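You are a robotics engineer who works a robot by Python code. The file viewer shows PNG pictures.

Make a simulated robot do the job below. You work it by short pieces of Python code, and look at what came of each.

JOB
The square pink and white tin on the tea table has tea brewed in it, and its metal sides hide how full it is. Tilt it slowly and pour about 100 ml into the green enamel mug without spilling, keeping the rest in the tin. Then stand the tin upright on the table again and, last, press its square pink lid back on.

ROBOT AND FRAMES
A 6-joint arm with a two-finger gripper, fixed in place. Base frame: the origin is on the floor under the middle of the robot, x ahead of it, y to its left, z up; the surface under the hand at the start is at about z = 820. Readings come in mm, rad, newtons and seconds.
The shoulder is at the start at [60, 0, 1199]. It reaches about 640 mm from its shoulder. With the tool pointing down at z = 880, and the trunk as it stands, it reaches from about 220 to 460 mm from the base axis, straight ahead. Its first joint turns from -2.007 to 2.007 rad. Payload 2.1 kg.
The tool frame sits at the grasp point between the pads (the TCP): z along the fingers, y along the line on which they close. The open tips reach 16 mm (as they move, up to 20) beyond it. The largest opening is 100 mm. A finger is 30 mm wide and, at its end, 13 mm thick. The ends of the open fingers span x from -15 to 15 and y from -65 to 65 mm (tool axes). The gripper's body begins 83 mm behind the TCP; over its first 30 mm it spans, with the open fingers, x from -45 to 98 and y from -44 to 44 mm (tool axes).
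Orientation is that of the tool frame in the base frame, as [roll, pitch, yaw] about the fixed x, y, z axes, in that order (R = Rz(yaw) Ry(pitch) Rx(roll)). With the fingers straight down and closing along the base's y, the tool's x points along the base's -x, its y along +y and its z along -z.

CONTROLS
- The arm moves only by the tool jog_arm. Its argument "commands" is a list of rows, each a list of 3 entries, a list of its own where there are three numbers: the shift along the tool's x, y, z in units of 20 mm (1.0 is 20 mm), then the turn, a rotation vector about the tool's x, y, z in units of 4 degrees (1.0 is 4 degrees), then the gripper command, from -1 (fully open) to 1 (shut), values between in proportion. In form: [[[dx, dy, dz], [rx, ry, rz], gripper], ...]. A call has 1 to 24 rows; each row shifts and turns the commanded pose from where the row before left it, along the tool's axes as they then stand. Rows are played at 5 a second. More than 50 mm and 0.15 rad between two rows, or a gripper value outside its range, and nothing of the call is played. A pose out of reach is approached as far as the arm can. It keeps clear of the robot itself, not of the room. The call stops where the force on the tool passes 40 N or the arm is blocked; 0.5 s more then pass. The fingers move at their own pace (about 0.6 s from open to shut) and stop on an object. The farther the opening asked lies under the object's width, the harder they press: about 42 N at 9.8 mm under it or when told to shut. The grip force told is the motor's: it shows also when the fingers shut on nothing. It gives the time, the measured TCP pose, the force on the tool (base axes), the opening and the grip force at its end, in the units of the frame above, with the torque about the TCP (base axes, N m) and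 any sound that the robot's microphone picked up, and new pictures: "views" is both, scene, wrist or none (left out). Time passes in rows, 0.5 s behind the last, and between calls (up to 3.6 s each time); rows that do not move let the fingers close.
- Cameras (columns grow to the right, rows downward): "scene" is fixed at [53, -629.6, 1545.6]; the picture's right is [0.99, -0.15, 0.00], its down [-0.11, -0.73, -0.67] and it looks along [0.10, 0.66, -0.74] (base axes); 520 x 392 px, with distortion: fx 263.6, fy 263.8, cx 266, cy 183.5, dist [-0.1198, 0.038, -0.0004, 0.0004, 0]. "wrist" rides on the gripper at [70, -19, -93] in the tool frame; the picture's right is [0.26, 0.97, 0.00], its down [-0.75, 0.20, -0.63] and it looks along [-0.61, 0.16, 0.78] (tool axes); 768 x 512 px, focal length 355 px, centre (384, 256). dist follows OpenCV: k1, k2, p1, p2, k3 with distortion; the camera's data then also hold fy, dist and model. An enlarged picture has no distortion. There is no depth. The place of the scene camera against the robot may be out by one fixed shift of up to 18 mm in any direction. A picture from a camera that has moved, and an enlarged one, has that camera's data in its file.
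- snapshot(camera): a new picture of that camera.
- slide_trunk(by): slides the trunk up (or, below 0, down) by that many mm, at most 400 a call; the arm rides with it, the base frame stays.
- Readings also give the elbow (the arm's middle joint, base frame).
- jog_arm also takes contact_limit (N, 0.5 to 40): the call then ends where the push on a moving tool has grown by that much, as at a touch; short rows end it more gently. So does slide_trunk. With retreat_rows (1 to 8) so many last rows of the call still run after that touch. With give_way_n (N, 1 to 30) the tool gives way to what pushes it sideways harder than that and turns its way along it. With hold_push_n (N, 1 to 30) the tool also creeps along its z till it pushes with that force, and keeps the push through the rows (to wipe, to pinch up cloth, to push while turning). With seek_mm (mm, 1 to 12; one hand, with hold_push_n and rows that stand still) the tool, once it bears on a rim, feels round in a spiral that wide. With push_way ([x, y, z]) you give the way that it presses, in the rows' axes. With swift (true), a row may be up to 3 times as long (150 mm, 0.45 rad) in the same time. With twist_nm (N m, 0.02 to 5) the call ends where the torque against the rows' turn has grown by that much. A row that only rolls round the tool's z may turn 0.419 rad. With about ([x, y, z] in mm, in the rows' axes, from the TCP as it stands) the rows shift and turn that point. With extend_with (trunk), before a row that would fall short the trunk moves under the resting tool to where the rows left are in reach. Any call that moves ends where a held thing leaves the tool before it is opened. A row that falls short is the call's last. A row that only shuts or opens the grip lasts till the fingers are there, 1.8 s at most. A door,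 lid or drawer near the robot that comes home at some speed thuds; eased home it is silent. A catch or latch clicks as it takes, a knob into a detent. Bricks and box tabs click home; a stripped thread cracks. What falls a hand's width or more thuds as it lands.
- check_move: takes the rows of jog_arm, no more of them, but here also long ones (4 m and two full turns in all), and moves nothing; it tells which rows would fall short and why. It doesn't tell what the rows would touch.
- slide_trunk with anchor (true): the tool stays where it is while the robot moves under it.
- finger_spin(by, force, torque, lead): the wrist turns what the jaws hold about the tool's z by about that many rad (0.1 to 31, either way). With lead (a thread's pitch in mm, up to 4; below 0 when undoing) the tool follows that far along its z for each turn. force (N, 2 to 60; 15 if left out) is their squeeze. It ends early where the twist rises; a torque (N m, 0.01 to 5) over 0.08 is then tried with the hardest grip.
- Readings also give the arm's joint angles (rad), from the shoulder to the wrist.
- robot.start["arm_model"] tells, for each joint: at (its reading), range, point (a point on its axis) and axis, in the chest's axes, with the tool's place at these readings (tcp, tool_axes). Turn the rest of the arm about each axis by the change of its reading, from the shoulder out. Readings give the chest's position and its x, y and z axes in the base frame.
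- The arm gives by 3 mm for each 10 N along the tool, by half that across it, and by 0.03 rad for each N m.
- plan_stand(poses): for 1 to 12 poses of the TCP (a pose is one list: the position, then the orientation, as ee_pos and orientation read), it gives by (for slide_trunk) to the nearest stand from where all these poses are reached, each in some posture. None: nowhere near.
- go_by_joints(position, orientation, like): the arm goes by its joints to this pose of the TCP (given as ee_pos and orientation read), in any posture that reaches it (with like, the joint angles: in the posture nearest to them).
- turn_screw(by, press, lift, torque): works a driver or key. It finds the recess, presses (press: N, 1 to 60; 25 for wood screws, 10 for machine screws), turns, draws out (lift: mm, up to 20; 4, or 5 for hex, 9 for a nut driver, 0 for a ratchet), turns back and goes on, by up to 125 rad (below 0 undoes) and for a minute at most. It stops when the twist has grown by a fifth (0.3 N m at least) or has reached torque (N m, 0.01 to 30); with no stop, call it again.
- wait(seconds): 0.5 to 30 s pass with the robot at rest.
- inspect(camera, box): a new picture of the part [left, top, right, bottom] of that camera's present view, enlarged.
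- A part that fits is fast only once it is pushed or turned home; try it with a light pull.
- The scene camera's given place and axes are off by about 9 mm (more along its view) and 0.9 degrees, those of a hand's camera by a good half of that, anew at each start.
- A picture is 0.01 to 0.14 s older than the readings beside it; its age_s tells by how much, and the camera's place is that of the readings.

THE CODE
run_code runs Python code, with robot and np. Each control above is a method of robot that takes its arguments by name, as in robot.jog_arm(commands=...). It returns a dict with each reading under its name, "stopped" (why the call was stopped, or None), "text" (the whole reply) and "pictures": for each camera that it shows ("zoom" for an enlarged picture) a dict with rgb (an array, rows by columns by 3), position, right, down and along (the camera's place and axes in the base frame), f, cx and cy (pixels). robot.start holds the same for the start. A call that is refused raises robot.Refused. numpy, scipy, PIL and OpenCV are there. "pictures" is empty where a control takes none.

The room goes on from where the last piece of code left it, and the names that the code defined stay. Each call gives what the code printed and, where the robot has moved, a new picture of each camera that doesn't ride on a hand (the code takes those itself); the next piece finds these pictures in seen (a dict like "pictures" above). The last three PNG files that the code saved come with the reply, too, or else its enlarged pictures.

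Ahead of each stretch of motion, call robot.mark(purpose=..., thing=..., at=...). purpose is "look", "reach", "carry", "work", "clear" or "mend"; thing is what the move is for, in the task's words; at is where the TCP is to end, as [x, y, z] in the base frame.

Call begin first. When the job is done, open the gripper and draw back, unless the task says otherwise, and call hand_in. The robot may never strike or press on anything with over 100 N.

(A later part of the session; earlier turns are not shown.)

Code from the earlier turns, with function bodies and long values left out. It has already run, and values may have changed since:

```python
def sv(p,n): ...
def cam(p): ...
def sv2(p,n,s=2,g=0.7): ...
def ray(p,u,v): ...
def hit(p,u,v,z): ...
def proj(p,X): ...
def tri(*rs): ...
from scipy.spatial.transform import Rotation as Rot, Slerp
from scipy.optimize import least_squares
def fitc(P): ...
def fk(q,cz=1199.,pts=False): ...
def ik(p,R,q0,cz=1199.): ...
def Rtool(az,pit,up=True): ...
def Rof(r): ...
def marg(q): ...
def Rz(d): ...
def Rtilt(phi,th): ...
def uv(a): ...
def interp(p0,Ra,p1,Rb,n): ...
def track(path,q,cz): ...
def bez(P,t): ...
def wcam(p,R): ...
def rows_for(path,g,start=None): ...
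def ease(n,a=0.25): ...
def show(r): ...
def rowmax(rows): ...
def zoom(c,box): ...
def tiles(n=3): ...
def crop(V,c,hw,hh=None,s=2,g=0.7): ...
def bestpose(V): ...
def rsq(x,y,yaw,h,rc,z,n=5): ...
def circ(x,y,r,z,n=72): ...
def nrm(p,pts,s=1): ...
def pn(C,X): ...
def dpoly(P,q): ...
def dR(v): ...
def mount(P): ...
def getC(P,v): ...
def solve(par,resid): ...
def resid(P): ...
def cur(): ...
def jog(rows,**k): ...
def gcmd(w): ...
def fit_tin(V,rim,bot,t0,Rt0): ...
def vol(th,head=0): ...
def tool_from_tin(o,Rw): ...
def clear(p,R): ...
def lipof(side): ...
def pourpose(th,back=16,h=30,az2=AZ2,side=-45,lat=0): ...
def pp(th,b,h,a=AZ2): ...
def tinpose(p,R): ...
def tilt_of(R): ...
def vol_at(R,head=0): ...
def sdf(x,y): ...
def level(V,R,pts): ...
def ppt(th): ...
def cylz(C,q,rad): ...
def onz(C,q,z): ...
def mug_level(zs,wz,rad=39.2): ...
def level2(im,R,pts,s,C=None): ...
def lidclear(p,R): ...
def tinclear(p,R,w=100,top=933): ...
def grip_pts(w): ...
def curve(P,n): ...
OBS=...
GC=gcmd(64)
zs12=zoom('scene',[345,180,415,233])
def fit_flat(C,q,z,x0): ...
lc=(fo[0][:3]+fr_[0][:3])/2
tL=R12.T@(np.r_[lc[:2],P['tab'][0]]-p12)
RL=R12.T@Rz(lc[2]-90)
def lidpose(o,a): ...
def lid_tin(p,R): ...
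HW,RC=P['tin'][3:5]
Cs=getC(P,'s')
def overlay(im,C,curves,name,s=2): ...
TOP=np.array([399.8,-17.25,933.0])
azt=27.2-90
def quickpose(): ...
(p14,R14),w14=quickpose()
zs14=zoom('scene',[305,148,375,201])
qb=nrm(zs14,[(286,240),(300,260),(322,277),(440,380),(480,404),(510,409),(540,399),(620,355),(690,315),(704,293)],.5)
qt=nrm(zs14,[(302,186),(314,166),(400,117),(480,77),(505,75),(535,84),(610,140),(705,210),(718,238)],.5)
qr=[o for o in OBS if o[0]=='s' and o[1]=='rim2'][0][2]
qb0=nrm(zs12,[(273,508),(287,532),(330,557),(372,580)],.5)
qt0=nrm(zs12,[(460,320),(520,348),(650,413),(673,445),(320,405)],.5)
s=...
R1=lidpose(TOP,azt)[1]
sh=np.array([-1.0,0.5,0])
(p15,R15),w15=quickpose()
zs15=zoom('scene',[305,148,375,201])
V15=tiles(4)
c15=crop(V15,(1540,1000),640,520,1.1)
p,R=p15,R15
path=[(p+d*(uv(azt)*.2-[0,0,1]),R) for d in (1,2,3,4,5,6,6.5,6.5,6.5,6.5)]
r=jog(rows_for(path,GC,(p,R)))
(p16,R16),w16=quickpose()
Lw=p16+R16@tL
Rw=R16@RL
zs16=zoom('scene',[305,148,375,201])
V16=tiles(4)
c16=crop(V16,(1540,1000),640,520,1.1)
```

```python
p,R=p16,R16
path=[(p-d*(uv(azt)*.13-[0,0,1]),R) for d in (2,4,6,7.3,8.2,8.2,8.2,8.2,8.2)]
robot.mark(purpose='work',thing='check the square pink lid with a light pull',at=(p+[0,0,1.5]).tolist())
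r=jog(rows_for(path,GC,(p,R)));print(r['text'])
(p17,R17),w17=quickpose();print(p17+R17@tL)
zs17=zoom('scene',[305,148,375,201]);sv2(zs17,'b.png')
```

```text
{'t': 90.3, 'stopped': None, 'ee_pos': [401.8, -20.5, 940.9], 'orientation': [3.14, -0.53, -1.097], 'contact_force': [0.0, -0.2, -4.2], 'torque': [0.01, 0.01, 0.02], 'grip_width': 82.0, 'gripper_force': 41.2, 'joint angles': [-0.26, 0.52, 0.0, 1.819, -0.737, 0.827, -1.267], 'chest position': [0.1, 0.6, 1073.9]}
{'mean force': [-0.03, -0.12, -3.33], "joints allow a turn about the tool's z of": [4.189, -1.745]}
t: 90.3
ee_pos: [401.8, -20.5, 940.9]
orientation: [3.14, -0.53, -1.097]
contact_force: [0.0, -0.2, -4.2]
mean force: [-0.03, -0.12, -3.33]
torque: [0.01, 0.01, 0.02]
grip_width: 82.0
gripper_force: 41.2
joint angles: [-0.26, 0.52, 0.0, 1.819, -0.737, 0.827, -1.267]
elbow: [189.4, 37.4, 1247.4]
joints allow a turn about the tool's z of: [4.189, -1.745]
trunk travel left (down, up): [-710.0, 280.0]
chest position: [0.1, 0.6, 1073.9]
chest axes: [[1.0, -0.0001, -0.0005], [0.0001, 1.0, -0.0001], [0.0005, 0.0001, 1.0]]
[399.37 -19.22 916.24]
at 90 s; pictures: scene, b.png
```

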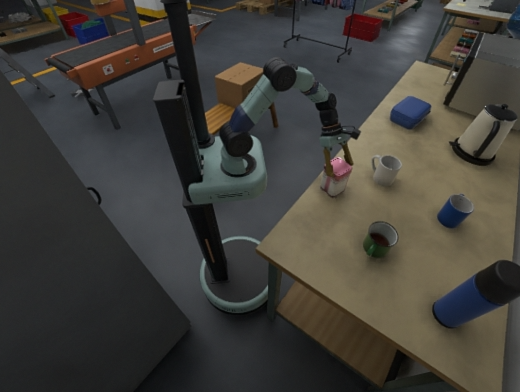

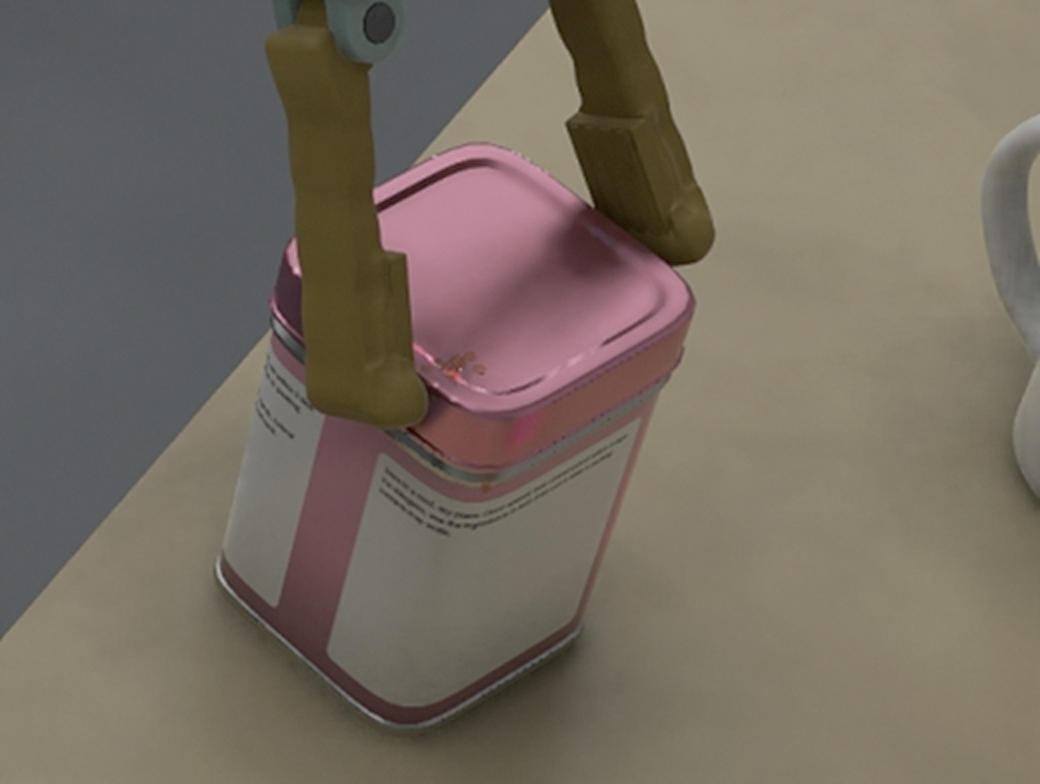

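```python
p,R=p17,R17
p0=p-[0,0,.9];end=p0+[0,0,105]-uv(azt)*45
path=[(p0,R)]*6+[(bez([p0,p0+[0,0,60],end],t),R) for t in ease(10,.35)]
g=[GC,gcmd(78),gcmd(90),-1,-1,-1]+[-1]*10
rows=rows_for(path,g,(p,R))
c=robot.check_move(commands=rows);print(c['text'])
robot.mark(purpose='clear',thing='square pink lid on the tin',at=end.tolist())
r=jog(rows)
zs18=zoom('scene',[305,148,375,201]);sv2(zs18,'b.png')
zz=zoom('scene',[290,130,470,266]);sv2(zz,'c.png')
V18=tiles(4);sv2(V18,'a.png',0.4)
zm=zoom('scene',[345,212,415,265])
for l in mug_level(zm,None): print(l,np.median(l),(np.median(l)-822.7)*np.pi*39**2/1000)
```

```text
every row is in reach
{'t': 94.7, 'stopped': None, 'ee_pos': [381.4, 18.5, 1045.4], 'orientation': [-3.141, -0.53, -1.097], 'contact_force': [0.1, 0.7, 1.0], 'torque': [-0.03, 0.01, 0.01], 'grip_width': 99.9, 'gripper_force': 0.0, 'joint angles': [-0.412, 0.305, 0.0, 1.604, -0.562, 1.246, -1.447], 'chest position': [-0.3, 0.7, 1074.0]}
{"joints allow a turn about the tool's z of": [4.363, -1.571]}
[840.3 840.7 840.7 841.5 841.9 842.  842.1 842.2 842.3 842.  841.9] 841.9000000000032 91.74455858132832
at 95 s; pictures: scene, b.png, c.png, a.png
```

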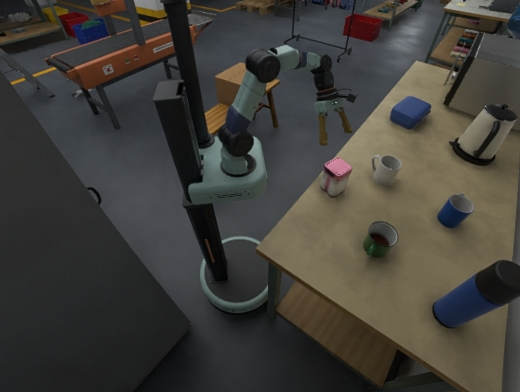

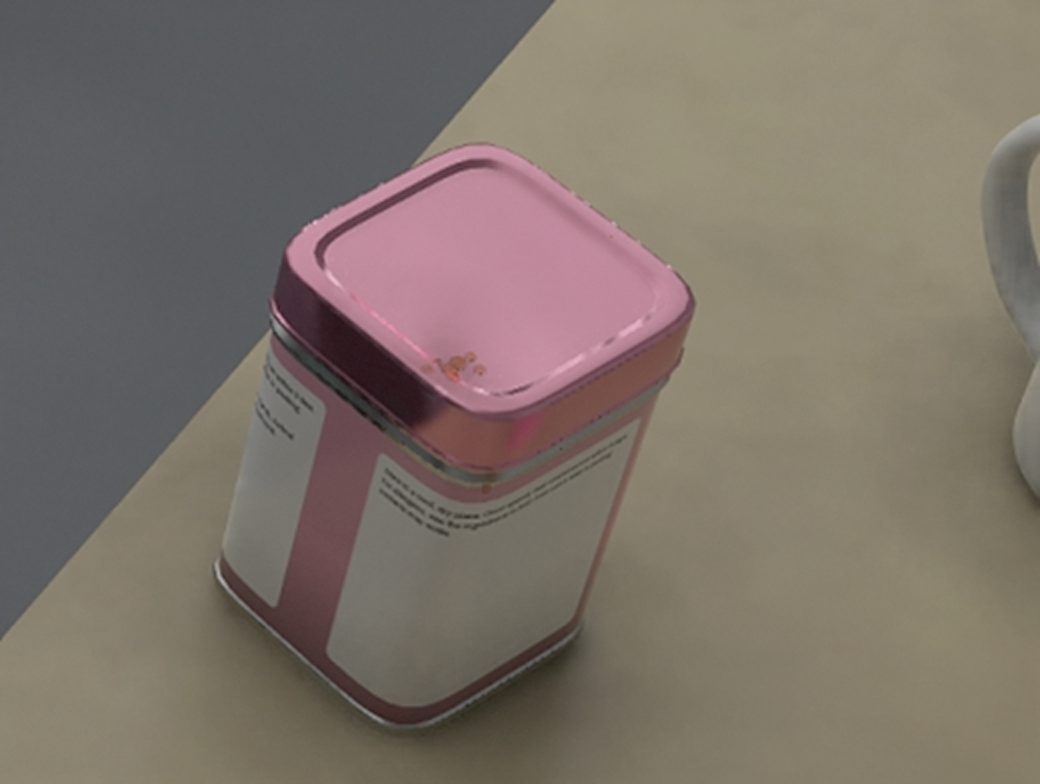

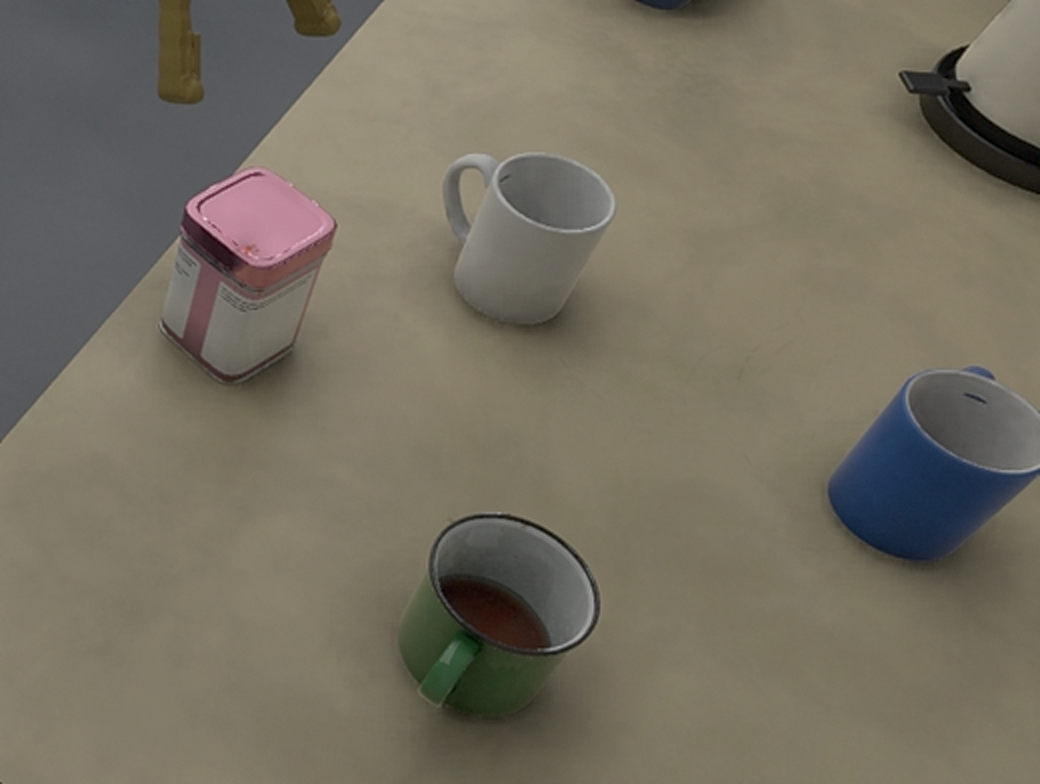

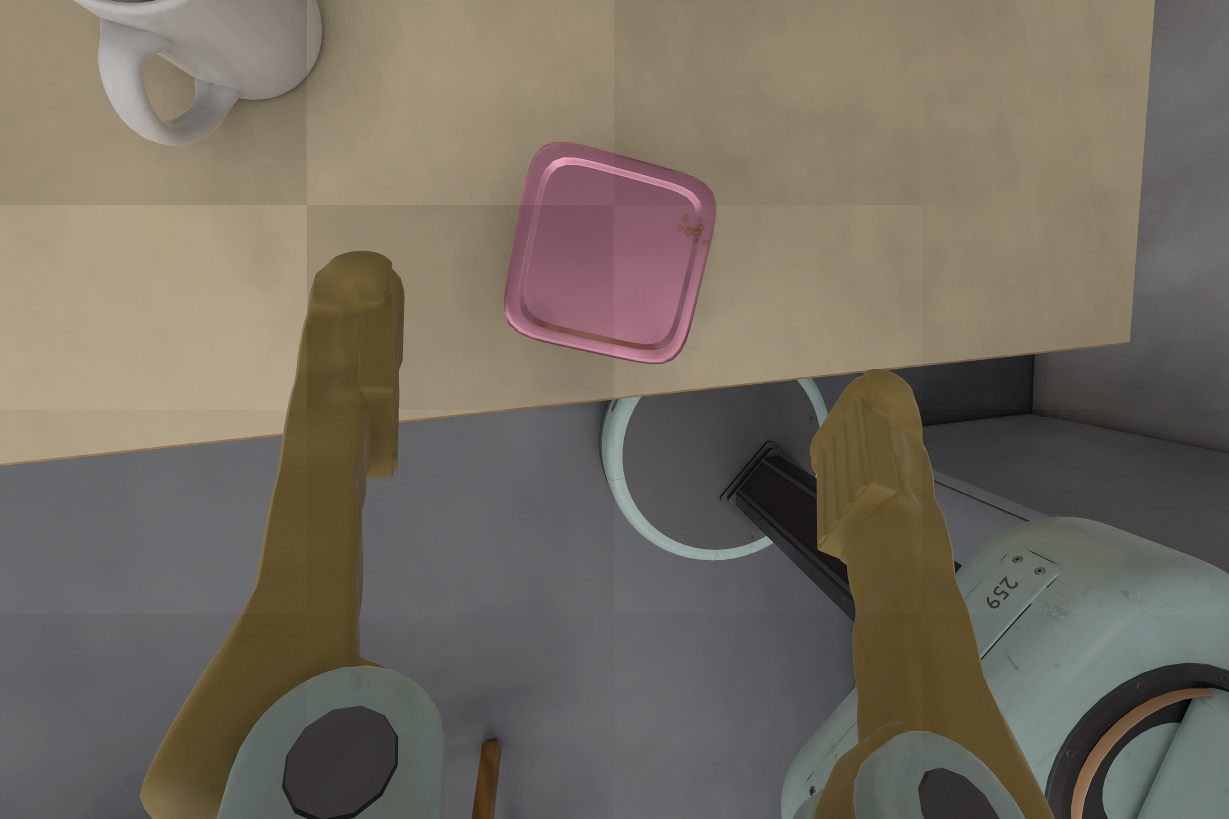

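Request:
hand_in()

```text
Handed in.
```

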